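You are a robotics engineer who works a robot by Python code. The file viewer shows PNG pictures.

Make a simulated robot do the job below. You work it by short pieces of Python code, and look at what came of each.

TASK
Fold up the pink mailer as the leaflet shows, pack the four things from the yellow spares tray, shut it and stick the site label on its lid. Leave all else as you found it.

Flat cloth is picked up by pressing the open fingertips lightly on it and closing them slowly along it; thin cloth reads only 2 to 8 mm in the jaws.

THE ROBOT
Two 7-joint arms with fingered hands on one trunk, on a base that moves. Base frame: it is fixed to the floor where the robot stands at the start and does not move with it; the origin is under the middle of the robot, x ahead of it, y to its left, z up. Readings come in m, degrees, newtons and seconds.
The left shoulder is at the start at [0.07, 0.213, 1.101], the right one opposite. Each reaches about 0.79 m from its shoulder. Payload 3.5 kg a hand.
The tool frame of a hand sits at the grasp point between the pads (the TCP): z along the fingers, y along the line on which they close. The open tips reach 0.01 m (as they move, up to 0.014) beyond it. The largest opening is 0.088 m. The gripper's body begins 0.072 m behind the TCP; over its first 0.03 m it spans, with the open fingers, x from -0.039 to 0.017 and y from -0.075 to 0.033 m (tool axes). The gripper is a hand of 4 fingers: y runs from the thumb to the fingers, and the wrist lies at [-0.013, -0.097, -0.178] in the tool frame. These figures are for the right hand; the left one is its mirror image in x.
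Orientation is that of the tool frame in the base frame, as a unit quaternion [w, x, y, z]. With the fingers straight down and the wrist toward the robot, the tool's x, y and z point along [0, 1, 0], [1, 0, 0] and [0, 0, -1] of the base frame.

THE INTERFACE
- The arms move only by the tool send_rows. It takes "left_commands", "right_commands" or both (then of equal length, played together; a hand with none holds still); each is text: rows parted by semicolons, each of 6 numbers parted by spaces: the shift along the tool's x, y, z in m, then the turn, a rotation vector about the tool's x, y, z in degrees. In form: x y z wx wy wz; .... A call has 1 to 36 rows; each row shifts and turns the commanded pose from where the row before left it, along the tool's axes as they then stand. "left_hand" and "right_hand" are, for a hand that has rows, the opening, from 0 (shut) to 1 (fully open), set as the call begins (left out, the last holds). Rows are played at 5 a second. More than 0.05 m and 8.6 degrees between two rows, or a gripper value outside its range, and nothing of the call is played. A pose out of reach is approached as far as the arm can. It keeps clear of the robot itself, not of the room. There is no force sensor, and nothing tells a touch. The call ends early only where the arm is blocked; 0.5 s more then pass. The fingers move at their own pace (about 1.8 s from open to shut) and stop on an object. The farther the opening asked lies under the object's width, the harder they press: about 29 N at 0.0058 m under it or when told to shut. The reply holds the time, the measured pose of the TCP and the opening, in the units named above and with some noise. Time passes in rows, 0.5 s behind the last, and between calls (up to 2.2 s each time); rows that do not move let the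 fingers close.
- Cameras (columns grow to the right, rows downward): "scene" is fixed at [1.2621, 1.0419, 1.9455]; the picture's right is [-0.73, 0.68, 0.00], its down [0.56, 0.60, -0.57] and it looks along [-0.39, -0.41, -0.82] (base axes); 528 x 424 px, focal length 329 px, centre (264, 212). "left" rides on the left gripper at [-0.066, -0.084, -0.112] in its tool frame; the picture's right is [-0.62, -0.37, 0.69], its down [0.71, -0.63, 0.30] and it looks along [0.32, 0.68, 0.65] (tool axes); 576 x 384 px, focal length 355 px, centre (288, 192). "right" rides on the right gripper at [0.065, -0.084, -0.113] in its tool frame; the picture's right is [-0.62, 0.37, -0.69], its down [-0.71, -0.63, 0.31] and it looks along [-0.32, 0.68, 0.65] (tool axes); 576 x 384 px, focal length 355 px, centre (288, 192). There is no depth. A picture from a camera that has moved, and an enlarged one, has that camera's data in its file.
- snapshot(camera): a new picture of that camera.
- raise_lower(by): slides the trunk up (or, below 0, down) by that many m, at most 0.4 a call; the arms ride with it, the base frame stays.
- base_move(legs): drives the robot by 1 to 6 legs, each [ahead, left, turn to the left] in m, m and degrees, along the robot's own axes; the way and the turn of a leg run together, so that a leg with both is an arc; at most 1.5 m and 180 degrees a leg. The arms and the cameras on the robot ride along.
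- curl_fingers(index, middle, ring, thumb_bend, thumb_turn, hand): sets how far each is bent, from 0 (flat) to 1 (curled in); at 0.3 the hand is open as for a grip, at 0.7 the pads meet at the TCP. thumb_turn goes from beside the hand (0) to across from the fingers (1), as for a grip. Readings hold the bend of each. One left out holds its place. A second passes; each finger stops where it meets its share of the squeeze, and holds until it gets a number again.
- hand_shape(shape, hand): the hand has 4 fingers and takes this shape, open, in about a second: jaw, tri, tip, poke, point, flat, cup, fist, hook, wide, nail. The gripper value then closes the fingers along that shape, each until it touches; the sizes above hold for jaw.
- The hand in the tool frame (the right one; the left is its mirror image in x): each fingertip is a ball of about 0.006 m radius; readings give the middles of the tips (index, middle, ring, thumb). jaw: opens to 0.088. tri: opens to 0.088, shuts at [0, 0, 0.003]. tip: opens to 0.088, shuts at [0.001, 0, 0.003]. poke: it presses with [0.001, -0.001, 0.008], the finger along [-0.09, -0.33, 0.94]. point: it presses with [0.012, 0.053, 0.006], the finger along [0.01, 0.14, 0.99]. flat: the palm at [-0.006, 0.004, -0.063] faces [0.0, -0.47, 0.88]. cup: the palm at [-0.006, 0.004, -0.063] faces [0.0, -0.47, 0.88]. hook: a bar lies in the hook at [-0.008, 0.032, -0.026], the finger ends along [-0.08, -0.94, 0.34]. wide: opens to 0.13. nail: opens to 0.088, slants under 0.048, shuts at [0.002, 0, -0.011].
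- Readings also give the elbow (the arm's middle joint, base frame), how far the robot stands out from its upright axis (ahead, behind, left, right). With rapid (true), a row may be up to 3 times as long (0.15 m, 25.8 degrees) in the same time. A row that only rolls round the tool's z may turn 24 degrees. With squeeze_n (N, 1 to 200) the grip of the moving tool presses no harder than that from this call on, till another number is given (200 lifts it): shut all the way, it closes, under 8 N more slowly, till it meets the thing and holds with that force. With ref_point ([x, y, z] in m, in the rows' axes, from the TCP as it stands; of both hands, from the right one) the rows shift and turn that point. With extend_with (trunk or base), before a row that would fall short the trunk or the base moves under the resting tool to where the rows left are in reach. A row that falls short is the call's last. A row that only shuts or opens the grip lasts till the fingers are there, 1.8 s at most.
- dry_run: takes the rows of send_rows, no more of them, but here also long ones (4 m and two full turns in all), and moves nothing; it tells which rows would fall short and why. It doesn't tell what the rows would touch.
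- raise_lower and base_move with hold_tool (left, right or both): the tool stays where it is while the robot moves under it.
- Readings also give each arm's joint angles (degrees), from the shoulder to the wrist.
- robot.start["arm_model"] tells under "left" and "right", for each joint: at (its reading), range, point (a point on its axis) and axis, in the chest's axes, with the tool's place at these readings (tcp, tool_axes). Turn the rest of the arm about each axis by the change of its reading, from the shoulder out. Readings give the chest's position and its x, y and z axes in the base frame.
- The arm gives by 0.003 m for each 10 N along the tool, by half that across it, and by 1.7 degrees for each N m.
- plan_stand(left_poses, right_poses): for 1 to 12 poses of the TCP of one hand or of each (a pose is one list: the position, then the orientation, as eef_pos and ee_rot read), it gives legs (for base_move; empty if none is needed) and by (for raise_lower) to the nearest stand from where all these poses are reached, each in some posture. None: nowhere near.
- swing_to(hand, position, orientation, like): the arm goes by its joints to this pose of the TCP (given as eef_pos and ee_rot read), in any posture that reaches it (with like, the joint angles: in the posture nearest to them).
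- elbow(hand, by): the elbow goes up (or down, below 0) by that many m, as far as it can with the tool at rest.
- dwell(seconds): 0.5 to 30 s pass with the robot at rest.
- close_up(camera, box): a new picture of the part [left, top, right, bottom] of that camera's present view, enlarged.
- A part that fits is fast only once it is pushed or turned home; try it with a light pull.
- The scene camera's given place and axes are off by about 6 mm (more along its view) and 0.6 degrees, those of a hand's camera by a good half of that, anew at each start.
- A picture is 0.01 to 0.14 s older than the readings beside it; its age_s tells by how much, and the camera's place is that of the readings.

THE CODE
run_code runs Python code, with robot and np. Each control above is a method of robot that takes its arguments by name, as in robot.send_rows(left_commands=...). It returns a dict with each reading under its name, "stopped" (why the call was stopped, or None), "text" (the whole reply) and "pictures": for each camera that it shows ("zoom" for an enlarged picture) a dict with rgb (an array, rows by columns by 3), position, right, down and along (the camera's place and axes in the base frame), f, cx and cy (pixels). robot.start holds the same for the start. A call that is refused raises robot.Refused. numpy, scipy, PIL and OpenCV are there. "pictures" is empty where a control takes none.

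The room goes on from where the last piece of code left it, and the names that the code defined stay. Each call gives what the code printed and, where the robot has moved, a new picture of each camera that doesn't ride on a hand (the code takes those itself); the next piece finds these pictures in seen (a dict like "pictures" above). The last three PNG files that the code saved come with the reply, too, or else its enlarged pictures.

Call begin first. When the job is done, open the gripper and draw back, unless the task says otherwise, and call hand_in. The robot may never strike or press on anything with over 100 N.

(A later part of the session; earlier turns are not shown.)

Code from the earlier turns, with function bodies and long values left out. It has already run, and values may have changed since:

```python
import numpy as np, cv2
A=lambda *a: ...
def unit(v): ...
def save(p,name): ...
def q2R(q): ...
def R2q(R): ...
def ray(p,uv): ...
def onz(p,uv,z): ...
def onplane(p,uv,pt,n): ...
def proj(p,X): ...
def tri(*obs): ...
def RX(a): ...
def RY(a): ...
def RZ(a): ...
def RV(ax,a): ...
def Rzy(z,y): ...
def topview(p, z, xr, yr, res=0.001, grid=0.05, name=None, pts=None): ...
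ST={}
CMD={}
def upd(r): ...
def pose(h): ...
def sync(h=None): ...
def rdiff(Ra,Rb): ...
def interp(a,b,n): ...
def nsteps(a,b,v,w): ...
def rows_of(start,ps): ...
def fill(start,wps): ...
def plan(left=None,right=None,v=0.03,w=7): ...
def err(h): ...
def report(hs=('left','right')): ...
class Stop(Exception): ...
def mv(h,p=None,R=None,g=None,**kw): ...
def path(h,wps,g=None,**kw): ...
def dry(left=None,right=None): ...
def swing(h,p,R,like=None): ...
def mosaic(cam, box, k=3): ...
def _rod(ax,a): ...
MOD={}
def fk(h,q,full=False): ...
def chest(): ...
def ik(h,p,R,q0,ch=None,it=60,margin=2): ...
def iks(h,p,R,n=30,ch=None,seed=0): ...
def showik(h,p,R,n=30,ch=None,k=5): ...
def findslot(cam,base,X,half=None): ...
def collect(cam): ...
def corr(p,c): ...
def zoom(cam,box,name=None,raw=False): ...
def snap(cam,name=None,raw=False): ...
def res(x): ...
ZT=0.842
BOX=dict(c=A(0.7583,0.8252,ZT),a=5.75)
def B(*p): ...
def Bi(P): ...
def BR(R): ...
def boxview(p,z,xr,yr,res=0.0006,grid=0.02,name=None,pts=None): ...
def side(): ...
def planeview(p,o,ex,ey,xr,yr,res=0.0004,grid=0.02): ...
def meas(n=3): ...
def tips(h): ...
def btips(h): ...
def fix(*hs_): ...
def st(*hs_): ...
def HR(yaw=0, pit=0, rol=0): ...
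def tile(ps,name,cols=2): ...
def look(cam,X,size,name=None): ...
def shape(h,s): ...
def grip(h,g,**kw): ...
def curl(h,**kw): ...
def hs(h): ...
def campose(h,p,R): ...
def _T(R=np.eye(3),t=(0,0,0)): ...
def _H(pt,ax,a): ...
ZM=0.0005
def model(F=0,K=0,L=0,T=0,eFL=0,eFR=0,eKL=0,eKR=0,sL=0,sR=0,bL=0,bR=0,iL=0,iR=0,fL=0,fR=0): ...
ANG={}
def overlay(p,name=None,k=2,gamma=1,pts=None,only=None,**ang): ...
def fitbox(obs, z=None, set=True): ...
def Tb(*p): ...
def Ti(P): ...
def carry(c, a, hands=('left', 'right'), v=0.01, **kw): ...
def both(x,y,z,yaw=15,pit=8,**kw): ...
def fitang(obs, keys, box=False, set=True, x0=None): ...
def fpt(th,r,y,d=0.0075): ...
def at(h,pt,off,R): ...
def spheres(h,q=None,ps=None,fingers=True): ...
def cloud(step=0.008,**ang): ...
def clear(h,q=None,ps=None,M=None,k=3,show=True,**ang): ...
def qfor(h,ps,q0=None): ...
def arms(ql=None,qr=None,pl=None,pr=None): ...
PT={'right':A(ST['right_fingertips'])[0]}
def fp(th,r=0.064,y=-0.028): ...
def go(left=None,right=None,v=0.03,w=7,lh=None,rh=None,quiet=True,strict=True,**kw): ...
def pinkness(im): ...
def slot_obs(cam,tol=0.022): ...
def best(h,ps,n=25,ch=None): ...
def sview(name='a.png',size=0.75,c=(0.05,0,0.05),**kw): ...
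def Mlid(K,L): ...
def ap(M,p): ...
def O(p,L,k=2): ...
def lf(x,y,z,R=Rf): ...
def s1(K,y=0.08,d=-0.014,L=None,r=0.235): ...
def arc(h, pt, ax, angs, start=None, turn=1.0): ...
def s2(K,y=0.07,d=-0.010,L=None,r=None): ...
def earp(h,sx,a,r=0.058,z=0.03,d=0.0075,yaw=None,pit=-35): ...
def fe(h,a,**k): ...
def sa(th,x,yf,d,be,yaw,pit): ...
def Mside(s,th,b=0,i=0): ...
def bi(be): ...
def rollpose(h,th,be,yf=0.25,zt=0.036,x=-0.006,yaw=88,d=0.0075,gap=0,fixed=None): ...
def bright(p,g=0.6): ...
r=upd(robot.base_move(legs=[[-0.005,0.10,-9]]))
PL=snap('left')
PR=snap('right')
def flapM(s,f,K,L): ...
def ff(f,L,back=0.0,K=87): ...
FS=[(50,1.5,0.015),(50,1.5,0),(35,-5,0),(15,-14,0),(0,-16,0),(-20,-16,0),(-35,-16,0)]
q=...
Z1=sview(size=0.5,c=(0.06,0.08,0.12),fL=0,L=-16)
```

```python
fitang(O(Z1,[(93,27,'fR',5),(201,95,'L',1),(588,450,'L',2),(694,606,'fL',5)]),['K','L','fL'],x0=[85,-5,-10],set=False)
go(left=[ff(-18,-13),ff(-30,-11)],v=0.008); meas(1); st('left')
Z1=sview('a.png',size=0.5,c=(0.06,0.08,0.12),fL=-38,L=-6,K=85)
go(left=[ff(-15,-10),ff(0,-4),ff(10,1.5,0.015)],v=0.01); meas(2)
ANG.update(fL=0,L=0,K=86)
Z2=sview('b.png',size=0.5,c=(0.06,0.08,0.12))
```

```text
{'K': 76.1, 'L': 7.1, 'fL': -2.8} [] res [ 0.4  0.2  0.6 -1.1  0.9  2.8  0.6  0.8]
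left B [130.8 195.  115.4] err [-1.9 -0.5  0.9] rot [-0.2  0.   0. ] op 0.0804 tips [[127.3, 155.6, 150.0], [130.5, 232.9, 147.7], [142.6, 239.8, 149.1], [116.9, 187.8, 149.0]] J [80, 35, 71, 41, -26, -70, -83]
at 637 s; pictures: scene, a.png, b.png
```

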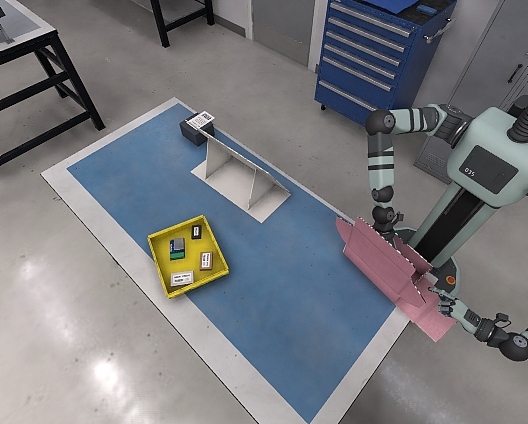

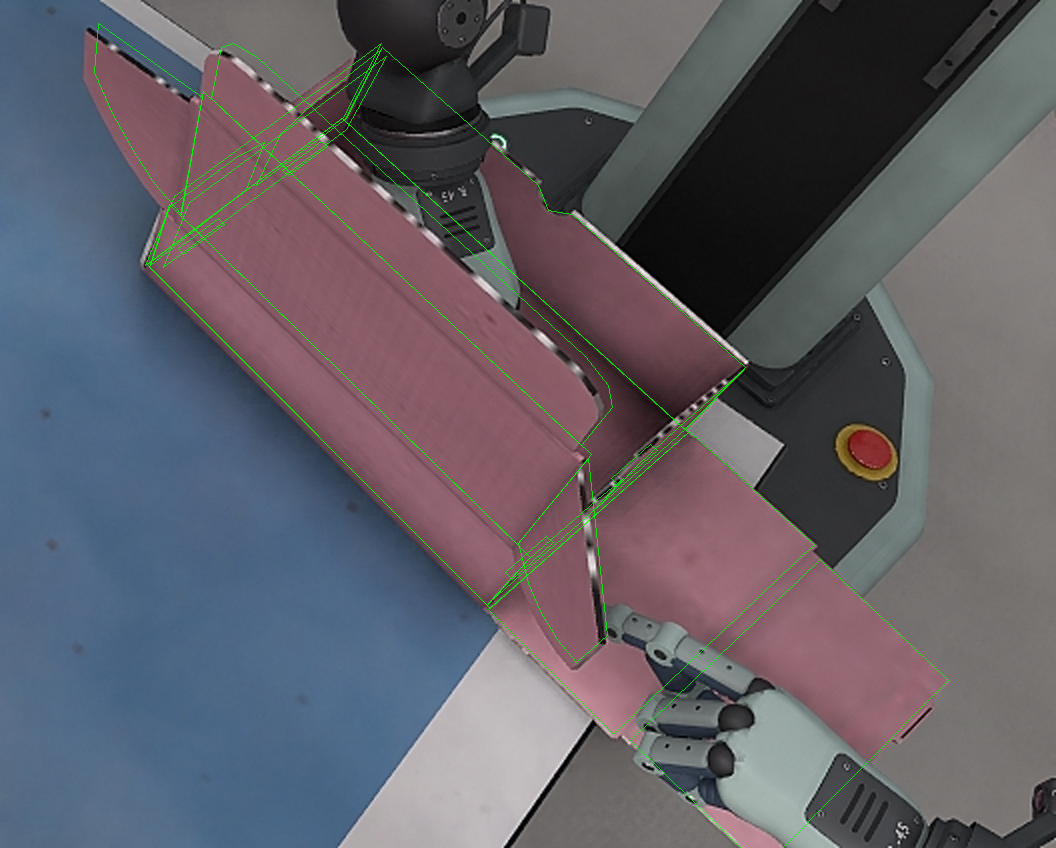

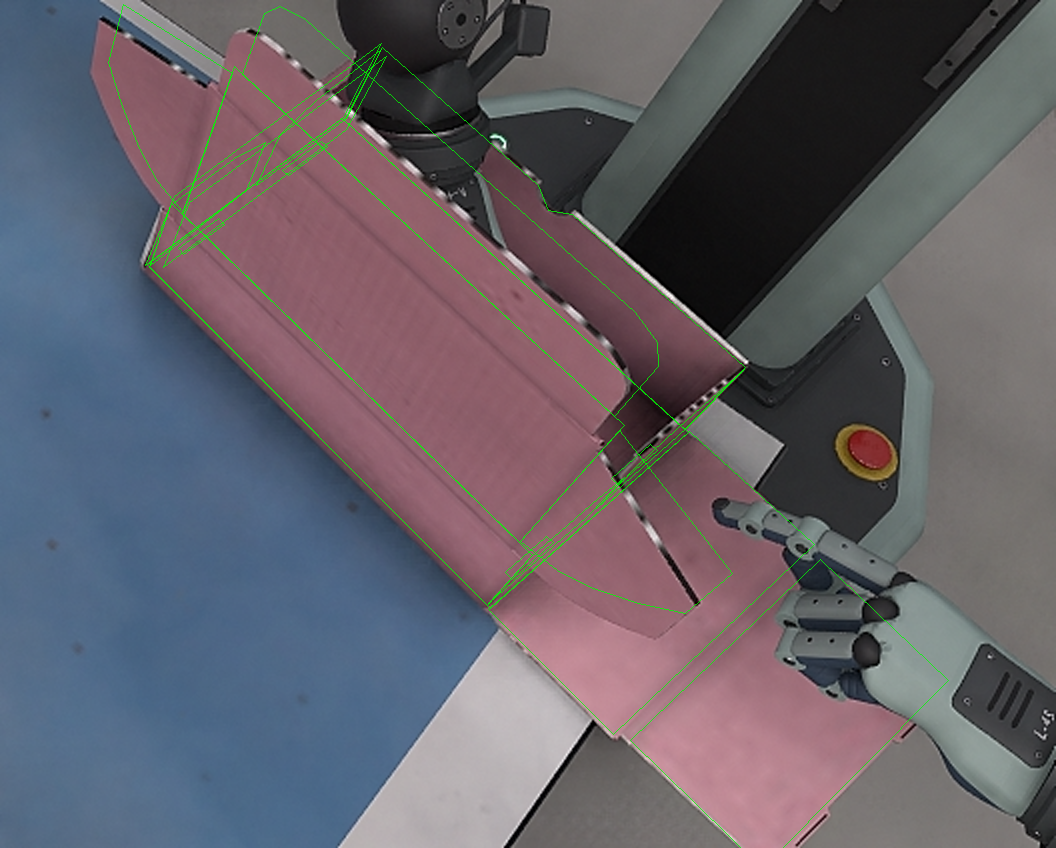

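```python
s=open('lib.py').read()
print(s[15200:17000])
ANG.update(K=84,L=-3,fL=-8)
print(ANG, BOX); st(); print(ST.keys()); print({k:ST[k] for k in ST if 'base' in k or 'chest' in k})
p=sview('a.png',0.8); snap('scene','b.png'); tile([snap('left'),snap('right')],'c.png')
```

```text
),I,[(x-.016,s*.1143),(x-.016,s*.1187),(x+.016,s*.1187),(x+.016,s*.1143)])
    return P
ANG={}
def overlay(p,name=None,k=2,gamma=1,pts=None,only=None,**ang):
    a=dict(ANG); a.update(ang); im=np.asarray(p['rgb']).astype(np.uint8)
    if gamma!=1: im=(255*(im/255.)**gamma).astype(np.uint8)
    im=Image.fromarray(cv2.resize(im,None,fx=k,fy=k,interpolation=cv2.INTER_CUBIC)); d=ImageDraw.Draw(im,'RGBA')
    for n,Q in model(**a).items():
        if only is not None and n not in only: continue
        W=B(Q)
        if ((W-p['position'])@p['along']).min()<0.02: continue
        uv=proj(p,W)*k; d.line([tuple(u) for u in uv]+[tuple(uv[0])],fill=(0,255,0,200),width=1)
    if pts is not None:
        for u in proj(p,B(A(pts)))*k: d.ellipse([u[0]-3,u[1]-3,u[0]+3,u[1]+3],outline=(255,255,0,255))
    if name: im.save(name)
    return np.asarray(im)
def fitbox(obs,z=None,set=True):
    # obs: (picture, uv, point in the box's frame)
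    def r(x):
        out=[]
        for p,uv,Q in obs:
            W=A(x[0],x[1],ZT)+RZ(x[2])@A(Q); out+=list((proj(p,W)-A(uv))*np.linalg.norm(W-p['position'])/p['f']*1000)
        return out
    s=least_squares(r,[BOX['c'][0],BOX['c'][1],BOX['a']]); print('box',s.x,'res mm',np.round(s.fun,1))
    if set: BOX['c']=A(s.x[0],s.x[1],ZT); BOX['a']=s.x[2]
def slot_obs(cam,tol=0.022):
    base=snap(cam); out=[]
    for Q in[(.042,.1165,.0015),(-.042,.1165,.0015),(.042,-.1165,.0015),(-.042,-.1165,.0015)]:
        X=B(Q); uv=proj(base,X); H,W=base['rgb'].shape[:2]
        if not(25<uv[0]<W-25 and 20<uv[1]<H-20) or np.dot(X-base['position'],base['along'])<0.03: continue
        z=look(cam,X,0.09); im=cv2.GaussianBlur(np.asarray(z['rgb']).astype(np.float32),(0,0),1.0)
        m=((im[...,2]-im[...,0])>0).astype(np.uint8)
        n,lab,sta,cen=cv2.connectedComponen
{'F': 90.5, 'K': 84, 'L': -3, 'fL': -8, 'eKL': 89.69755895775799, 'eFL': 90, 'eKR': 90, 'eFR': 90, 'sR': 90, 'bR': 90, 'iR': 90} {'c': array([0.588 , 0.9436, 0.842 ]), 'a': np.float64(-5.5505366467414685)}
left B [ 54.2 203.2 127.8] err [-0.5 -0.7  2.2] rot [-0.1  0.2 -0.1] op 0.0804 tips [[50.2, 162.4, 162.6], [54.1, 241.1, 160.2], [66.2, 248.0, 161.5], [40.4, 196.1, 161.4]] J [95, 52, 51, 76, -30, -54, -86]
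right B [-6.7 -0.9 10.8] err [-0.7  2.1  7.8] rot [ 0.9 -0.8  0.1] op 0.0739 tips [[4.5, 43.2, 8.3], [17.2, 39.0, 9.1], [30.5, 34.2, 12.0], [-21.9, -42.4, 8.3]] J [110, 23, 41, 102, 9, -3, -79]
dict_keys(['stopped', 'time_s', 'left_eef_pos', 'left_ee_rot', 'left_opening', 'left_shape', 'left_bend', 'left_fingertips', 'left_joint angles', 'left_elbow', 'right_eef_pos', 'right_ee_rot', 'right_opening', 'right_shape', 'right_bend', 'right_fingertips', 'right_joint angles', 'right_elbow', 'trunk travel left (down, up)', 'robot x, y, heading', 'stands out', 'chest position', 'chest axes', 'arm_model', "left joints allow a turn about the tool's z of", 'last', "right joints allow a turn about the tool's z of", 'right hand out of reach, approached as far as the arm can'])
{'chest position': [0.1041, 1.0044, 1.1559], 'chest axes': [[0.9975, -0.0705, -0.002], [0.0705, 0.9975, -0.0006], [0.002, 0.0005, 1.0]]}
at 637 s; pictures: a.png, b.png, c.png
```

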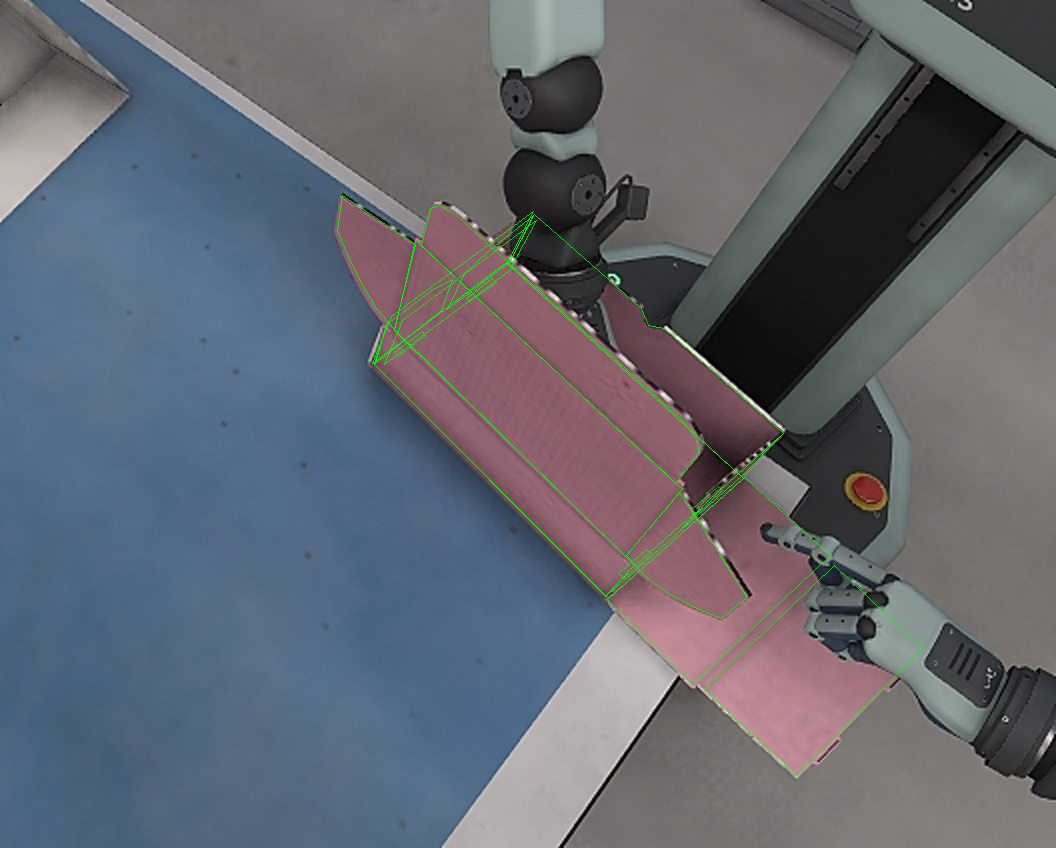

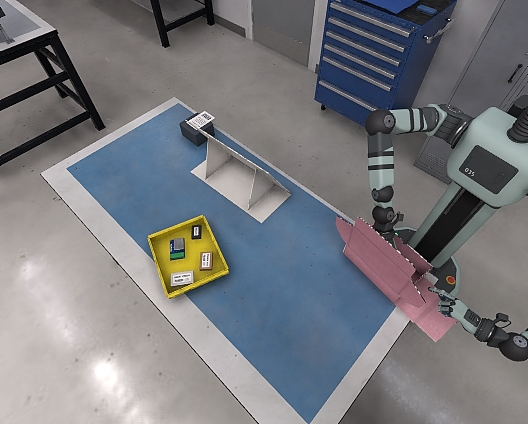

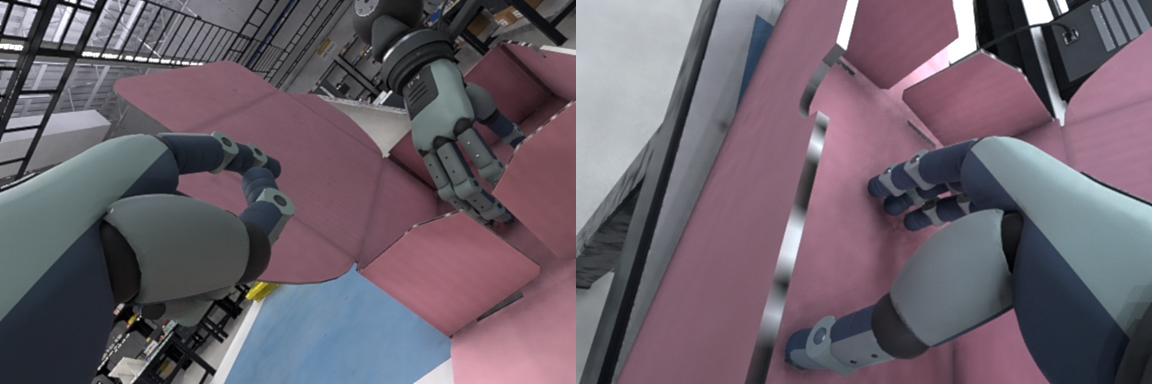

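```python
print(PT)
for y in(-0.04,-0.048,-0.055):
    ps=(B(-0.003,y,0.010),HR(70)); q=qfor('right',ps); print(y,np.round(q)); clear('right',q,ps,k=4)
def sidept(s,th,be,yf,d,x=-0.006): return ap(Mside(s,th,*bi(be))[1],(x,s*yf,-d))
plan_=[(0,0,0.30,0.028,-62,-80),(0,0,0.262,0.025,-62,-80),(0,0,0.262,0.012,-62,-80),(15,8,0.255,0.012,-58,-80),(30,15,0.25,0.011,-52,-80),(50,20,0.245,0.010,-45,-80),(70,20,0.24,0.009,-36,-80),(90,20,0.24,0.009,-28,-80),(90,50,0.25,0.009,-18,-82),(90,80,0.255,0.009,-5,-84),(90,105,0.26,0.009,5,-86)]
q=ST['left_joint angles']
for th,be,yf,d,pit,yaw in plan_:
    ps=at('left',sidept(1,th,be,yf,d),PT['left'],HR(yaw,pit)); q=qfor('left',ps,q); print(th,be,np.round(sidept(1,th,be,yf,d)*1000),np.round(q),end=' '); clear('left',q,ps,sL=th,bL=bi(be)[0],iL=bi(be)[1])
print(MOD['left']['rng'])
```

```text
{'right': array([ 0.0119,  0.0529, -0.001 ]), 'left': array([-0.012 ,  0.0526,  0.0002])}
-0.04 [111.  27.  39. 102.   9.  -7. -82.]
right [('flange', 'iR', 19), ('flange', 'sR', 22), ('palm', 'iR', 23), ('J7', 'iR', 26)]
-0.048 [111.  28.  38. 103.   9.  -7. -83.]
right [('palm', 'iR', 17), ('flange', 'iR', 17), ('flange', 'sR', 19), ('palm', 'sR', 22)]
-0.055 [112.  29.  37. 103.   8.  -8. -84.]
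right [('palm', 'iR', 11), ('flange', 'iR', 16), ('palm', 'sR', 17), ('flange', 'sR', 17)]
IK fails 0.041
0 0 [ -6. 300. -28.] [  44.   39.  104.   24.    0. -103. -129.] left [('palm', 'iL', 81), ('thenar', 'iL', 115), ('J7', 'iL', 134)]
IK fails 0.0244
0 0 [ -6. 262. -25.] [  44.   36.  104.   24.    0. -100. -129.] left [('palm', 'iL', 44), ('thenar', 'iL', 84), ('J7', 'iL', 109)]
IK fails 0.0174
0 0 [ -6. 262. -12.] [  45.   36.  104.   24.    0. -101. -128.] left [('palm', 'iL', 40), ('thenar', 'iL', 75), ('J7', 'iL', 109)]
15 8 [ -6. 253.  30.] [  48.   45.  103.   40.    2.  -91. -126.] left [('palm', 'iL', 41), ('thenar', 'iL', 80), ('flange', 'iL', 112)]
30 15 [ -6. 233.  66.] [  54.   56.   98.   62.    4.  -76. -124.] left [('palm', 'iL', 45), ('thenar', 'iL', 86), ('palm', 'sL', 110)]
50 20 [ -6. 198.  99.] [  65.   62.   91.   79.   10.  -62. -122.] left [('palm', 'iL', 55), ('thenar', 'iL', 95), ('palm', 'sL', 101)]
70 20 [ -6. 159. 114.] [  76.   63.   86.   89.   19.  -49. -121.] left [('palm', 'iL', 61), ('palm', 'fL', 89), ('palm', 'sL', 93)]
90 20 [ -6. 118. 119.] [  83.   60.   85.   96.   26.  -38. -118.] left [('palm', 'iL', 67), ('palm', 'fL', 77), ('palm', 'sL', 88)]
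90 50 [ -6.  91. 119.] [  91.   53.   84.   97.   37.  -32. -116.] left [('palm', 'fL', 70), ('palm', 'iL', 70), ('palm', 'L', 72)]
90 80 [-6. 70. 99.] [  97.   43.   80.   95.   47.  -26. -114.] left [('palm', 'fL', 61), ('palm', 'L', 61), ('thenar', 'sL', 65)]
90 105 [-6. 61. 75.] [ 100.   35.   77.   91.   53.  -23. -114.] left [('thenar', 'sL', 48), ('thenar', 'iL', 50), ('palm', 'iL', 56)]
[[ -66.  170.]
 [ -23.  147.]
 [-147.  147.]
 [   2.  144.]
 [ -84.   84.]
 [-115.  115.]
 [-172.  172.]]
at 637 s; pictures: none, as the robot has not moved
```

```python
c0,C0=chest()
for dz in(-0.06,-0.09):
    ch=(c0+A(0,0,dz),C0); print('dz',dz)
    q,e=ik('right',B(-0.003,-0.05,0.01),HR(70),ST['right_joint angles'],ch,150); print(' R',np.round(q),round(e,4))
    q=ST['left_joint angles']
    for th,be,yf,d,pit,yaw in plan_:
        ps=at('left',sidept(1,th,be,yf,d),PT['left'],HR(yaw,pit)); q,e=ik('left',*ps,q,ch,150); print(' ',th,be,np.round(q),round(e,4))
    for th,be in[(58,50),(88,78),(90,120),(90,176)]:
        ps,g,pit=rollpose('left',th,be); q,e=ik('left',*ps,q,ch,150); print('  roll',th,be,round(g,2),round(pit),np.round(q),round(e,4))
```

```text
dz -0.06
 R [120.  30.  40. 106.  13. -12. -79.] 0.0002
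  0 0 [  48.   41.  105.   25.    0. -104. -124.] 0.0088
  0 0 [  47.   41.  106.   31.    1.  -98. -124.] 0.0001
  0 0 [  47.   44.  107.   38.    1.  -95. -123.] 0.0
  15 8 [  50.   56.  106.   58.    3.  -83. -121.] 0.0003
  30 15 [  59.   63.  100.   73.    7.  -72. -119.] 0.0
  50 20 [  71.   66.   94.   85.   14.  -60. -118.] 0.0
  70 20 [  82.   66.   91.   94.   25.  -49. -117.] 0.0002
  90 20 [  89.   61.   90.   99.   33.  -39. -113.] 0.0001
  90 50 [  96.   54.   88.   98.   43.  -34. -112.] 0.0001
  90 80 [ 103.   43.   85.   95.   53.  -30. -111.] 0.0001
  90 105 [ 106.   35.   81.   91.   59.  -28. -112.] 0.0
  roll 58 50 0.83 -108 [ 28.  19. 145.  57. -30. -94. -83.] 0.0007
  roll 88 78 0.8 -51 [  81.   52.   73.   90.  -14.  -52. -102.] 0.0
  roll 90 120 0.59 -26 [ 102.   48.   60.   96.    9.  -40. -106.] 0.0
  roll 90 176 0.17 0 [ 115.   35.   53.   97.   28.  -33. -104.] 0.0
dz -0.09
 R [125.  31.  41. 107.  15. -15. -77.] 0.0
  0 0 [  47.   35.  115.   15.  -23. -111.  -98.] 0.0001
  0 0 [  42.   36.  118.   27.  -46. -104.  -77.] 0.0
  0 0 [  42.   38.  117.   32.  -50. -101.  -72.] 0.0
  15 8 [ 49.  46. 101.  43. -71. -89. -53.] 0.0
  30 15 [ 78.  52.  49.  56. -82. -61. -52.] 0.0002
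  50 20 [109.  48.  14.  77. -74. -46. -63.] 0.0
  70 20 [125.  39.   2.  89. -64. -40. -68.] 0.0
  90 20 [133.  29.  -1.  96. -57. -34. -68.] 0.0
  90 50 [138.  20.  -1.  97. -52. -34. -65.] 0.0001
  90 80 [140.   9.  -0.  95. -45. -36. -61.] 0.0001
  90 105 [140.   1.   0.  93. -41. -38. -60.] 0.0
  roll 58 50 0.83 -108 [ 32.  14. 145.  52. -64. -95. -49.] 0.0001
  roll 88 78 0.8 -51 [103.  41.  32.  87. -58. -43. -75.] 0.0
  roll 90 120 0.59 -26 [123.  30.  18.  95. -39. -37. -79.] 0.0
  roll 90 176 0.17 0 [134.  14.  12.  98. -23. -36. -77.] 0.0
at 637 s; pictures: none, as the robot has not moved
```

```python
mv('right',B(-0.006,-0.003,0.02),HR(70),v=0.008)
go(left=[at('left',(0.0,0.22,0.16),PT['left'],HR(-80,-42)),at('left',(-0.006,0.31,0.10),PT['left'],HR(-80,-52))],v=0.025)
r=upd(robot.raise_lower(by=-0.075,hold_tool='both')); print(r['stopped'],ST['chest position']); st()
want=dict(CMD); meas(2); sync(); 
go(right=[(B(-0.003,-0.05,0.02),HR(70))],rh=0.6,v=0.012); fix('right'); st('right')
mv('right',B(-0.003,-0.05,0.003),HR(70),v=0.005); st()
tile([snap('left'),snap('right')],'c.png')
```

```text
None [0.1059, 1.0059, 1.0805]
left B [  0.9 342.9  60.8] err [ 0.7 -1.2  2.1] rot [ 0.1  0.2 -0.2] op 0.0804 tips [[-5.6, 308.6, 101.6], [1.3, 385.6, 86.4], [13.6, 392.2, 87.1], [-14.2, 341.9, 94.6]] J [66, 64, 89, 60, -37, -85, -78]
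right B [-8.1 -1.2 22. ] err [-2.1  1.8  2. ] rot [0.  0.1 0.3] op 0.078 tips [[3.0, 42.9, 18.6], [15.8, 39.0, 19.4], [29.0, 34.1, 22.1], [-23.4, -44.8, 20.7]] J [122, 25, 45, 107, 16, -11, -72]
right B [ -1.2 -49.5  21.2] err [1.8 0.5 1.2] rot [-0.1  0.1 -0.2] op 0.0528 tips [[4.7, -17.3, 18.4], [18.3, -22.8, 18.4], [31.5, -27.0, 21.4], [-12.7, -80.6, 18.3]] J [125, 31, 40, 108, 15, -14, -77]
left B [ -2.2 343.3  60.4] err [-3.3  0.1  0.2] rot [ 0.  -0.1 -0.1] op 0.0804 tips [[-8.8, 309.0, 101.2], [-1.7, 386.0, 86.0], [10.6, 392.6, 86.7], [-17.2, 342.3, 94.2]] J [66, 64, 89, 60, -37, -85, -78]
right B [  0.8 -50.1  10.1] err [ 3.8 -0.1  7.1] rot [ 0.2 -0.3 -0.2] op 0.0525 tips [[6.7, -17.9, 7.5], [19.2, -24.5, 7.4], [33.5, -27.6, 10.6], [-10.9, -81.9, 6.7]] J [123, 31, 40, 107, 14, -13, -78]
at 647 s; pictures: scene, c.png
```

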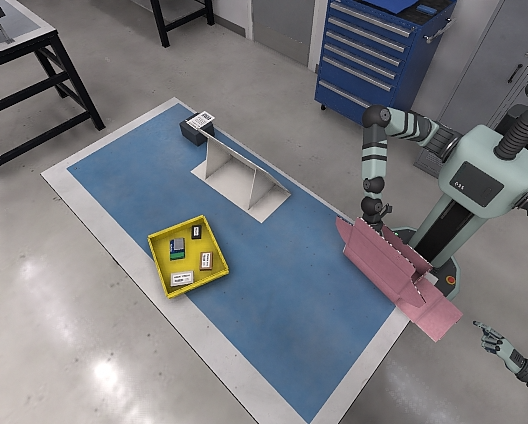

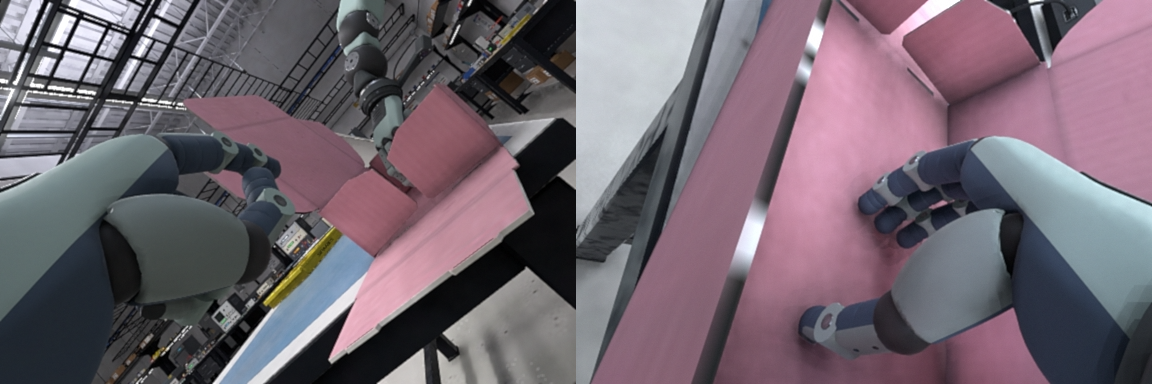

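```python
def LP(th,be,yf,d,pit,yaw): return at('left',sidept(1,th,be,yf,d),PT['left'],HR(yaw,pit))
w=[LP(0,0,0.31,-0.04,-58,-80),LP(0,0,0.305,0.025,-62,-80),LP(0,0,0.262,0.025,-62,-80)]
r=dry(left=w)
overlay(snap('left'),'a.png',k=2)
```

```text
every row is in reach
left fingertips at the last pose, as now bent (base frame): [[0.606, 1.205, 0.817], [0.62, 1.277, 0.788], [0.633, 1.283, 0.788], [0.6, 1.237, 0.803]]
at 647 s; pictures: scene, a.png
```

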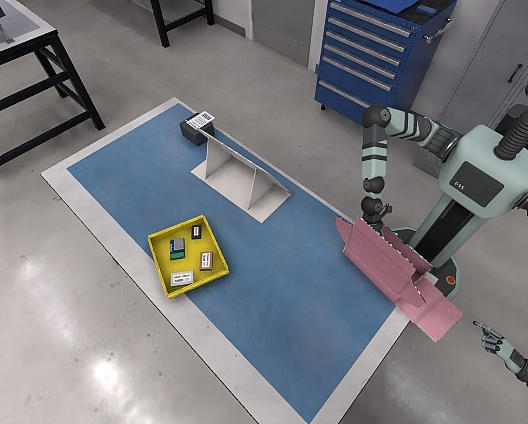

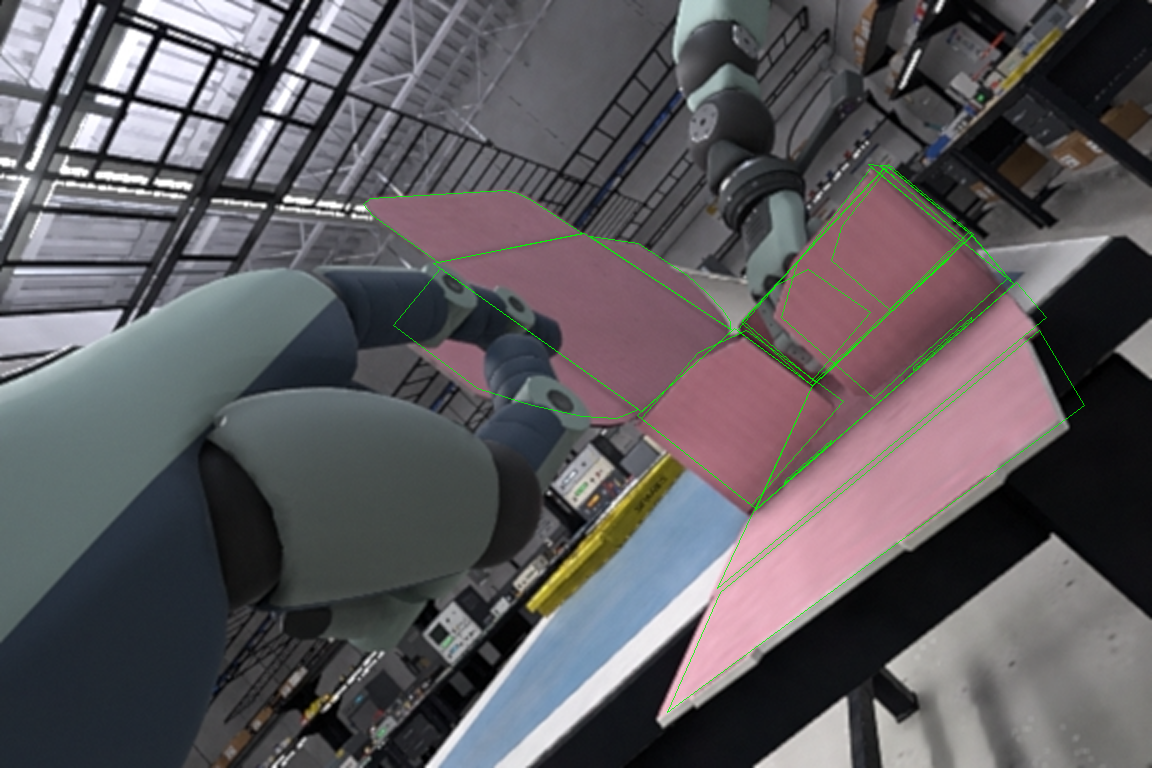

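```python
go(left=w[:2],v=0.02); fix('left'); go(left=w[2:],v=0.012); st('left')
go(left=[LP(*x) for x in [(0,0,0.262,0.012,-62,-80),(8,4,0.258,0.012,-60,-80),(15,8,0.255,0.012,-58,-80),(22,12,0.252,0.011,-55,-80),(30,15,0.25,0.011,-52,-80),(40,18,0.247,0.010,-48,-80),(50,20,0.245,0.010,-45,-80)]],v=0.008,w=4); st()
p=snap('left'); overlay(p,'a.png',k=2,sL=50,bL=16,iL=4); overlay(snap('right'),'b.png',k=2,sL=50,bL=16,iL=4); sview('c.png',0.6,(0,0.1,0.05),sL=50,bL=16,iL=4);
```

```text
NOTE ['left hand out of reach, approached as far as the arm can: row 1 (row 1: the arm is stretched; short by 0.004 m and 0.0 degrees)']
STOPPED None chunk 0 of 1
left B [ -0.3 330.  -72.1] err [-1.8 -1.5 -0.8] rot [ 0.1  0.1 -0.3] op 0.0804 tips [[-8.2, 303.3, -26.2], [-0.4, 376.5, -54.2], [11.8, 383.2, -54.3], [-16.4, 334.8, -39.1]] J [50, 37, 107, 16, -5, -110, -117]
Traceback (most recent call last):
  File "code110", line 1, in <module>
    go(left=w[:2],v=0.02); fix('left'); go(left=w[2:],v=0.012); st('left')
                           ~~~^^^^^^^^
Stop: None
at 652 s; pictures: scene
```

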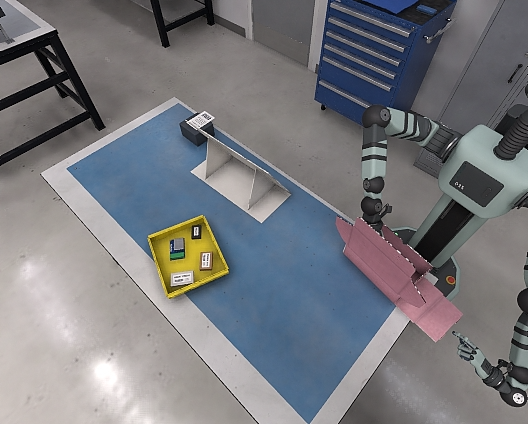

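```python
go(left=[LP(0,0,0.262,0.022,-62,-80)],v=0.012); st('left')
go(left=[LP(*x) for x in [(0,0,0.262,0.012,-62,-80),(8,4,0.258,0.012,-60,-80),(15,8,0.255,0.012,-58,-80),(22,12,0.252,0.011,-55,-80),(30,15,0.25,0.011,-52,-80),(40,18,0.247,0.010,-48,-80),(50,20,0.245,0.010,-45,-80)]],v=0.008,w=4); st()
p=snap('left'); overlay(p,'a.png',k=2,sL=50,bL=16,iL=4); overlay(snap('right'),'b.png',k=2,sL=50,bL=16,iL=4); sview('c.png',0.6,(0,0.1,0.05),sL=50,bL=16,iL=4);
```

```text
left B [ -0.  288.6 -67.9] err [-1.5 -0.   0.4] rot [0.2 0.1 0.2] op 0.0804 tips [[-7.7, 261.6, -22.0], [-0.6, 335.0, -49.9], [11.6, 341.8, -50.0], [-16.2, 293.2, -34.9]] J [45, 47, 108, 44, -3, -92, -119]
left B [ -1.4 237.6  62.9] err [-0.8  0.9  1.2] rot [-0.2 -0.1  0.4] op 0.0804 tips [[-7.4, 199.7, 99.6], [-1.0, 277.1, 93.3], [11.2, 283.7, 94.5], [-15.9, 232.5, 96.6]] J [75, 68, 92, 88, 12, -59, -114]
right B [ -1.  -48.9  10.4] err [2.  1.1 7.4] rot [-0.1 -0.4 -0.1] op 0.0465 tips [[4.9, -17.8, 7.9], [18.5, -23.0, 6.6], [31.7, -26.3, 10.9], [-10.4, -73.8, 8.3]] J [123, 31, 40, 107, 14, -13, -78]
at 659 s; pictures: scene, a.png, b.png, c.png
```

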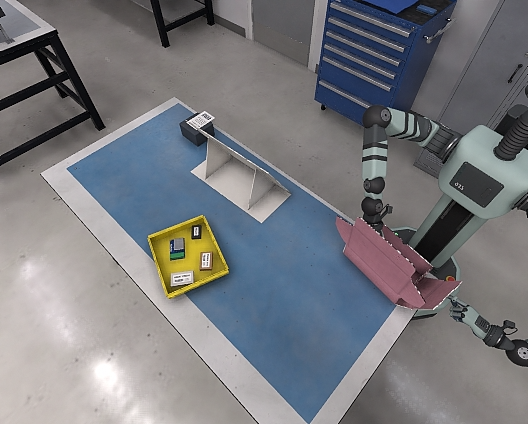

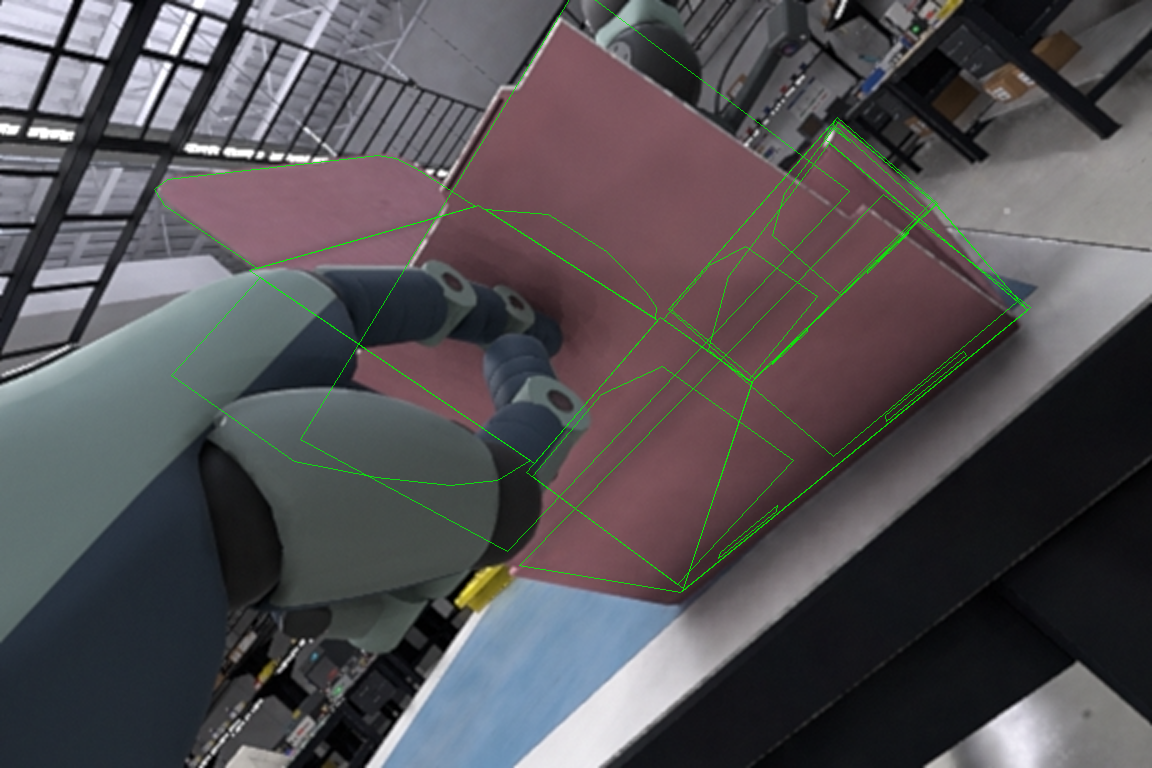

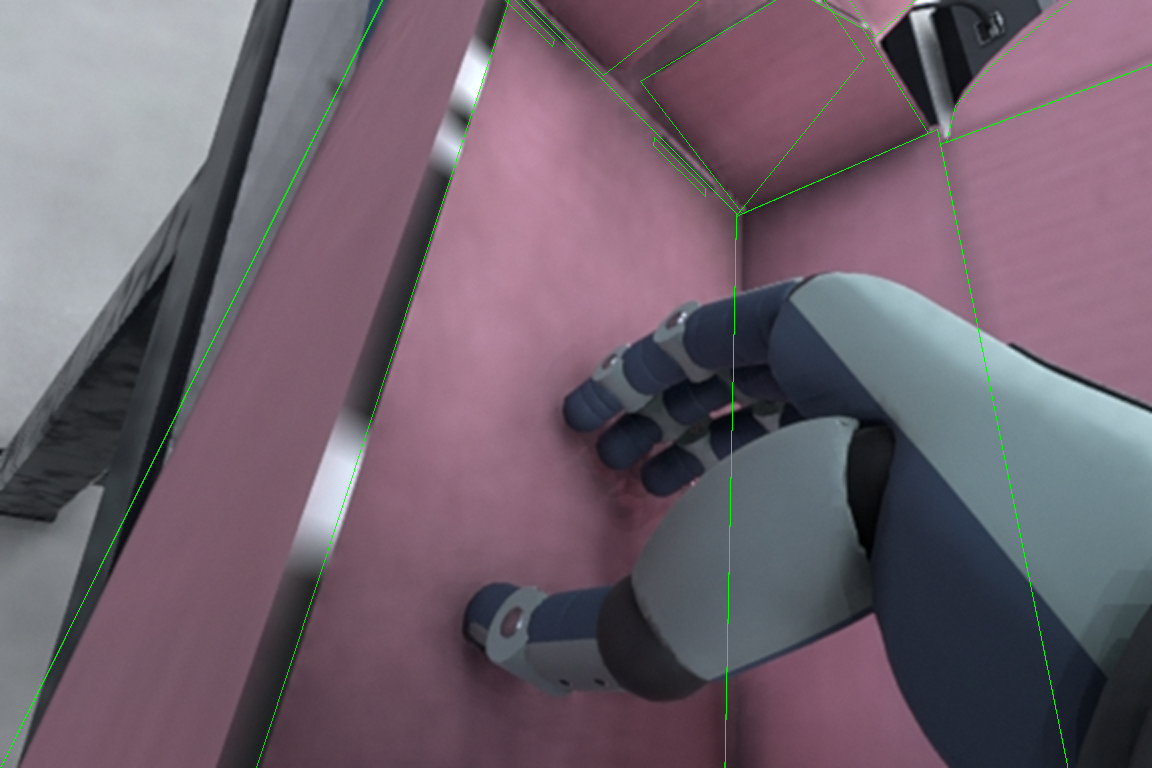

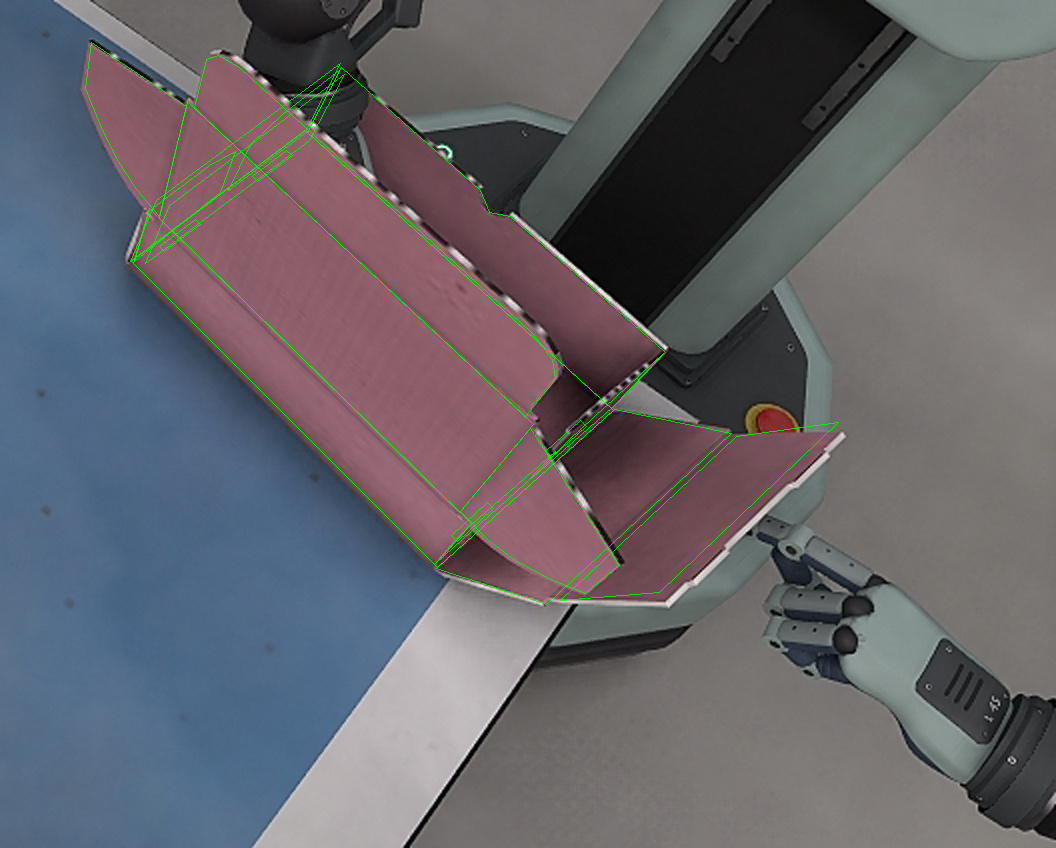

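```python
go(left=[LP(*x) for x in [(60,20,0.243,0.0095,-40,-80),(70,20,0.24,0.009,-36,-80),(80,20,0.24,0.009,-32,-80),(90,20,0.24,0.009,-28,-80),(90,35,0.245,0.009,-23,-81),(90,50,0.25,0.009,-18,-82)]],v=0.006,w=4); st()
a=dict(sL=90,bL=40,iL=10)
p=snap('left'); overlay(p,'a.png',k=2,**a); overlay(snap('right'),'b.png',k=2,**a); sview('c.png',0.6,(0,0.1,0.05),**a);
```

```text
left B [ -0.8 141.3 103.9] err [ 0.3 -0.6  1.2] rot [-0.3 -0.2  0. ] op 0.0 tips [[-5.8, 89.7, 121.8], [3.7, 163.0, 148.5], [16.3, 168.1, 151.6], [-13.4, 122.0, 132.9]] J [99, 54, 89, 99, 43, -34, -110]
right B [ -1.  -48.8  10.4] err [2.  1.2 7.4] rot [-0.1 -0.4 -0.1] op 0.0465 tips [[4.8, -17.7, 7.9], [18.5, -22.9, 6.6], [31.7, -26.2, 10.9], [-10.4, -73.7, 8.3]] J [123, 31, 40, 107, 14, -13, -78]
at 664 s; pictures: scene, a.png, b.png, c.png
```

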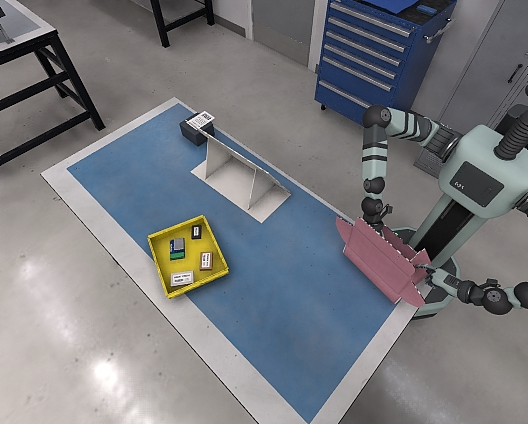

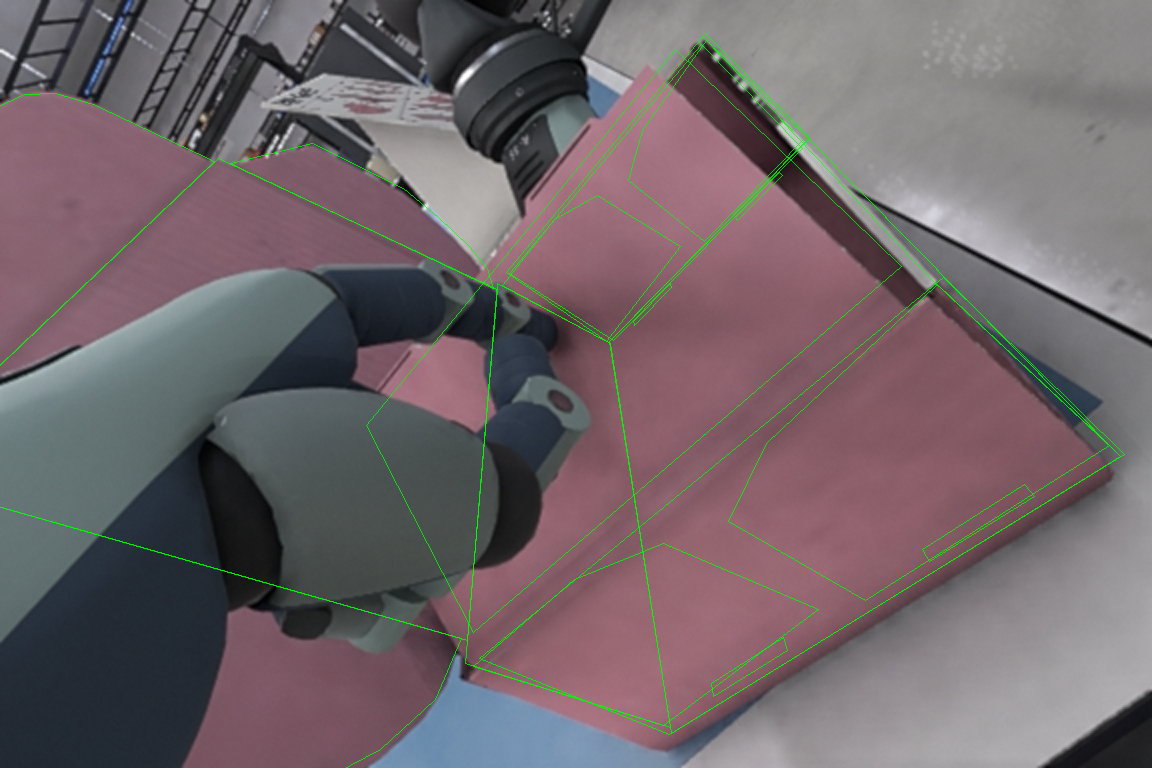

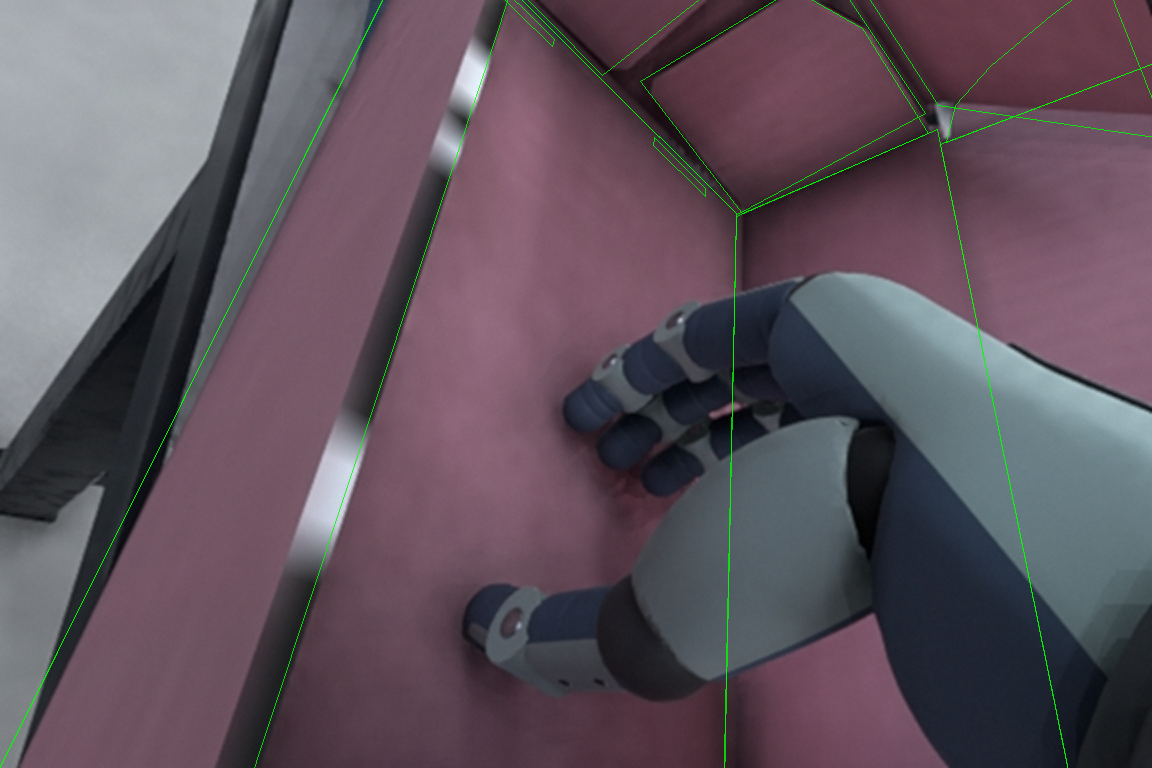

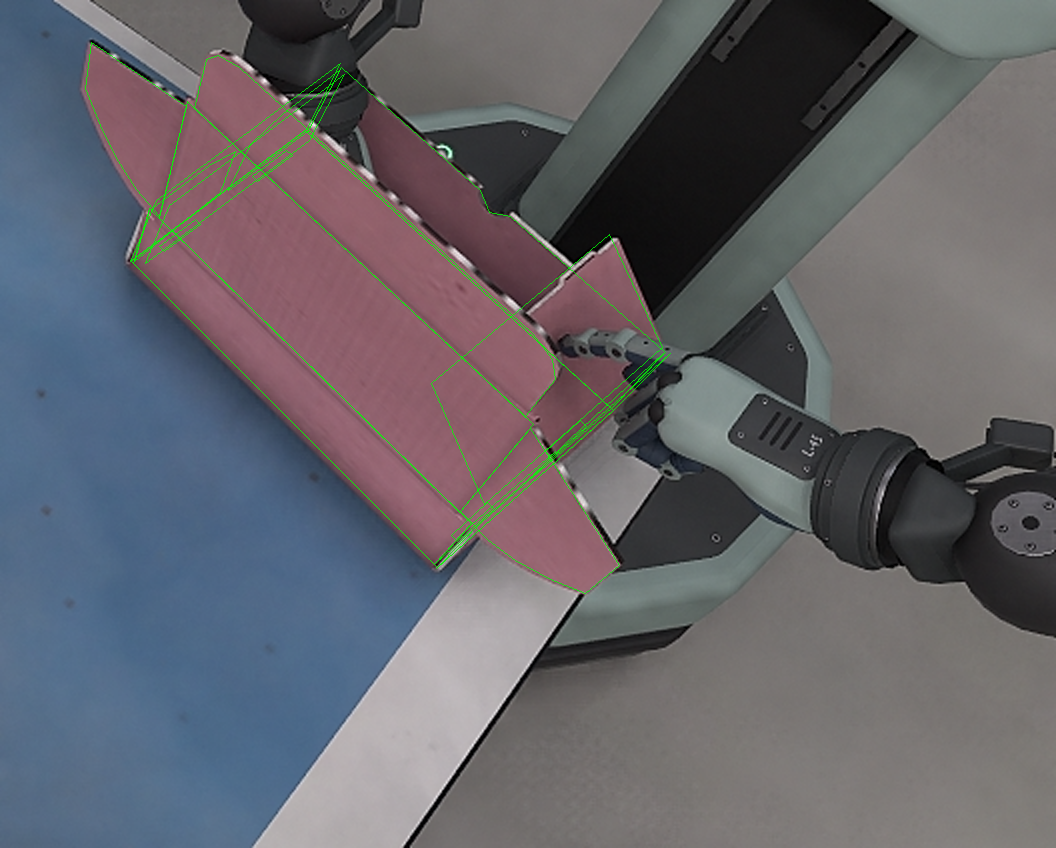

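```python
go(left=[LP(*x) for x in [(90,65,0.252,0.009,-12,-83),(90,80,0.255,0.009,-5,-84),(90,92,0.258,0.009,0,-85),(90,105,0.26,0.009,5,-86)]],v=0.005,w=3); st()
a=dict(sL=90,bL=84,iL=21)
p=snap('left'); overlay(p,'a.png',k=2,**a)
go(left=[LP(*x) for x in [(90,92,0.258,0.009,0,-85),(90,80,0.255,0.009,-5,-84),(85,66,0.252,0.009,-12,-83),(75,60,0.25,0.009,-20,-83),(62,55,0.25,0.012,-30,-83),(50,45,0.25,0.02,-38,-84),(42,40,0.26,0.04,-42,-84)]],v=0.008,w=4); st()
a=dict(sL=62,bL=46,iL=12)
pl=snap('left'); overlay(pl,'b.png',k=2,**a); ps_=sview('c.png',0.6,(0,0.1,0.05),**a);
```

```text
left B [  1.6 113.2  80.8] err [-0.7 -1.3  1.3] rot [-0.3  0.1  0.3] op 0.0806 tips [[-6.8, 60.3, 77.0], [9.1, 115.5, 130.0], [22.1, 118.4, 134.1], [-11.4, 84.8, 100.7]] J [108, 35, 81, 91, 60, -29, -110]
right B [ -1.1 -49.2  10.4] err [1.9 0.8 7.4] rot [-0.1 -0.4 -0.1] op 0.0465 tips [[4.8, -18.1, 7.9], [18.4, -23.3, 6.6], [31.6, -26.6, 10.9], [-10.5, -74.1, 8.3]] J [123, 31, 40, 107, 14, -13, -78]
left B [ -0.4 269.2  71.6] err [-2.2 -0.4  0.4] rot [ 0.1 -0.1  0.2] op 0.0 tips [[-7.4, 229.7, 106.6], [3.1, 306.8, 104.1], [15.8, 312.5, 105.6], [-15.0, 263.4, 105.1]] J [82, 66, 89, 79, 27, -68, -125]
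right B [ -1.  -48.7  10.4] err [2.  1.3 7.4] rot [-0.1 -0.4 -0.1] op 0.0472 tips [[4.8, -17.6, 7.9], [18.5, -22.8, 6.6], [31.6, -26.1, 10.9], [-10.4, -73.6, 8.3]] J [123, 31, 41, 107, 15, -13, -78]
at 671 s; pictures: scene, a.png, b.png, c.png
```

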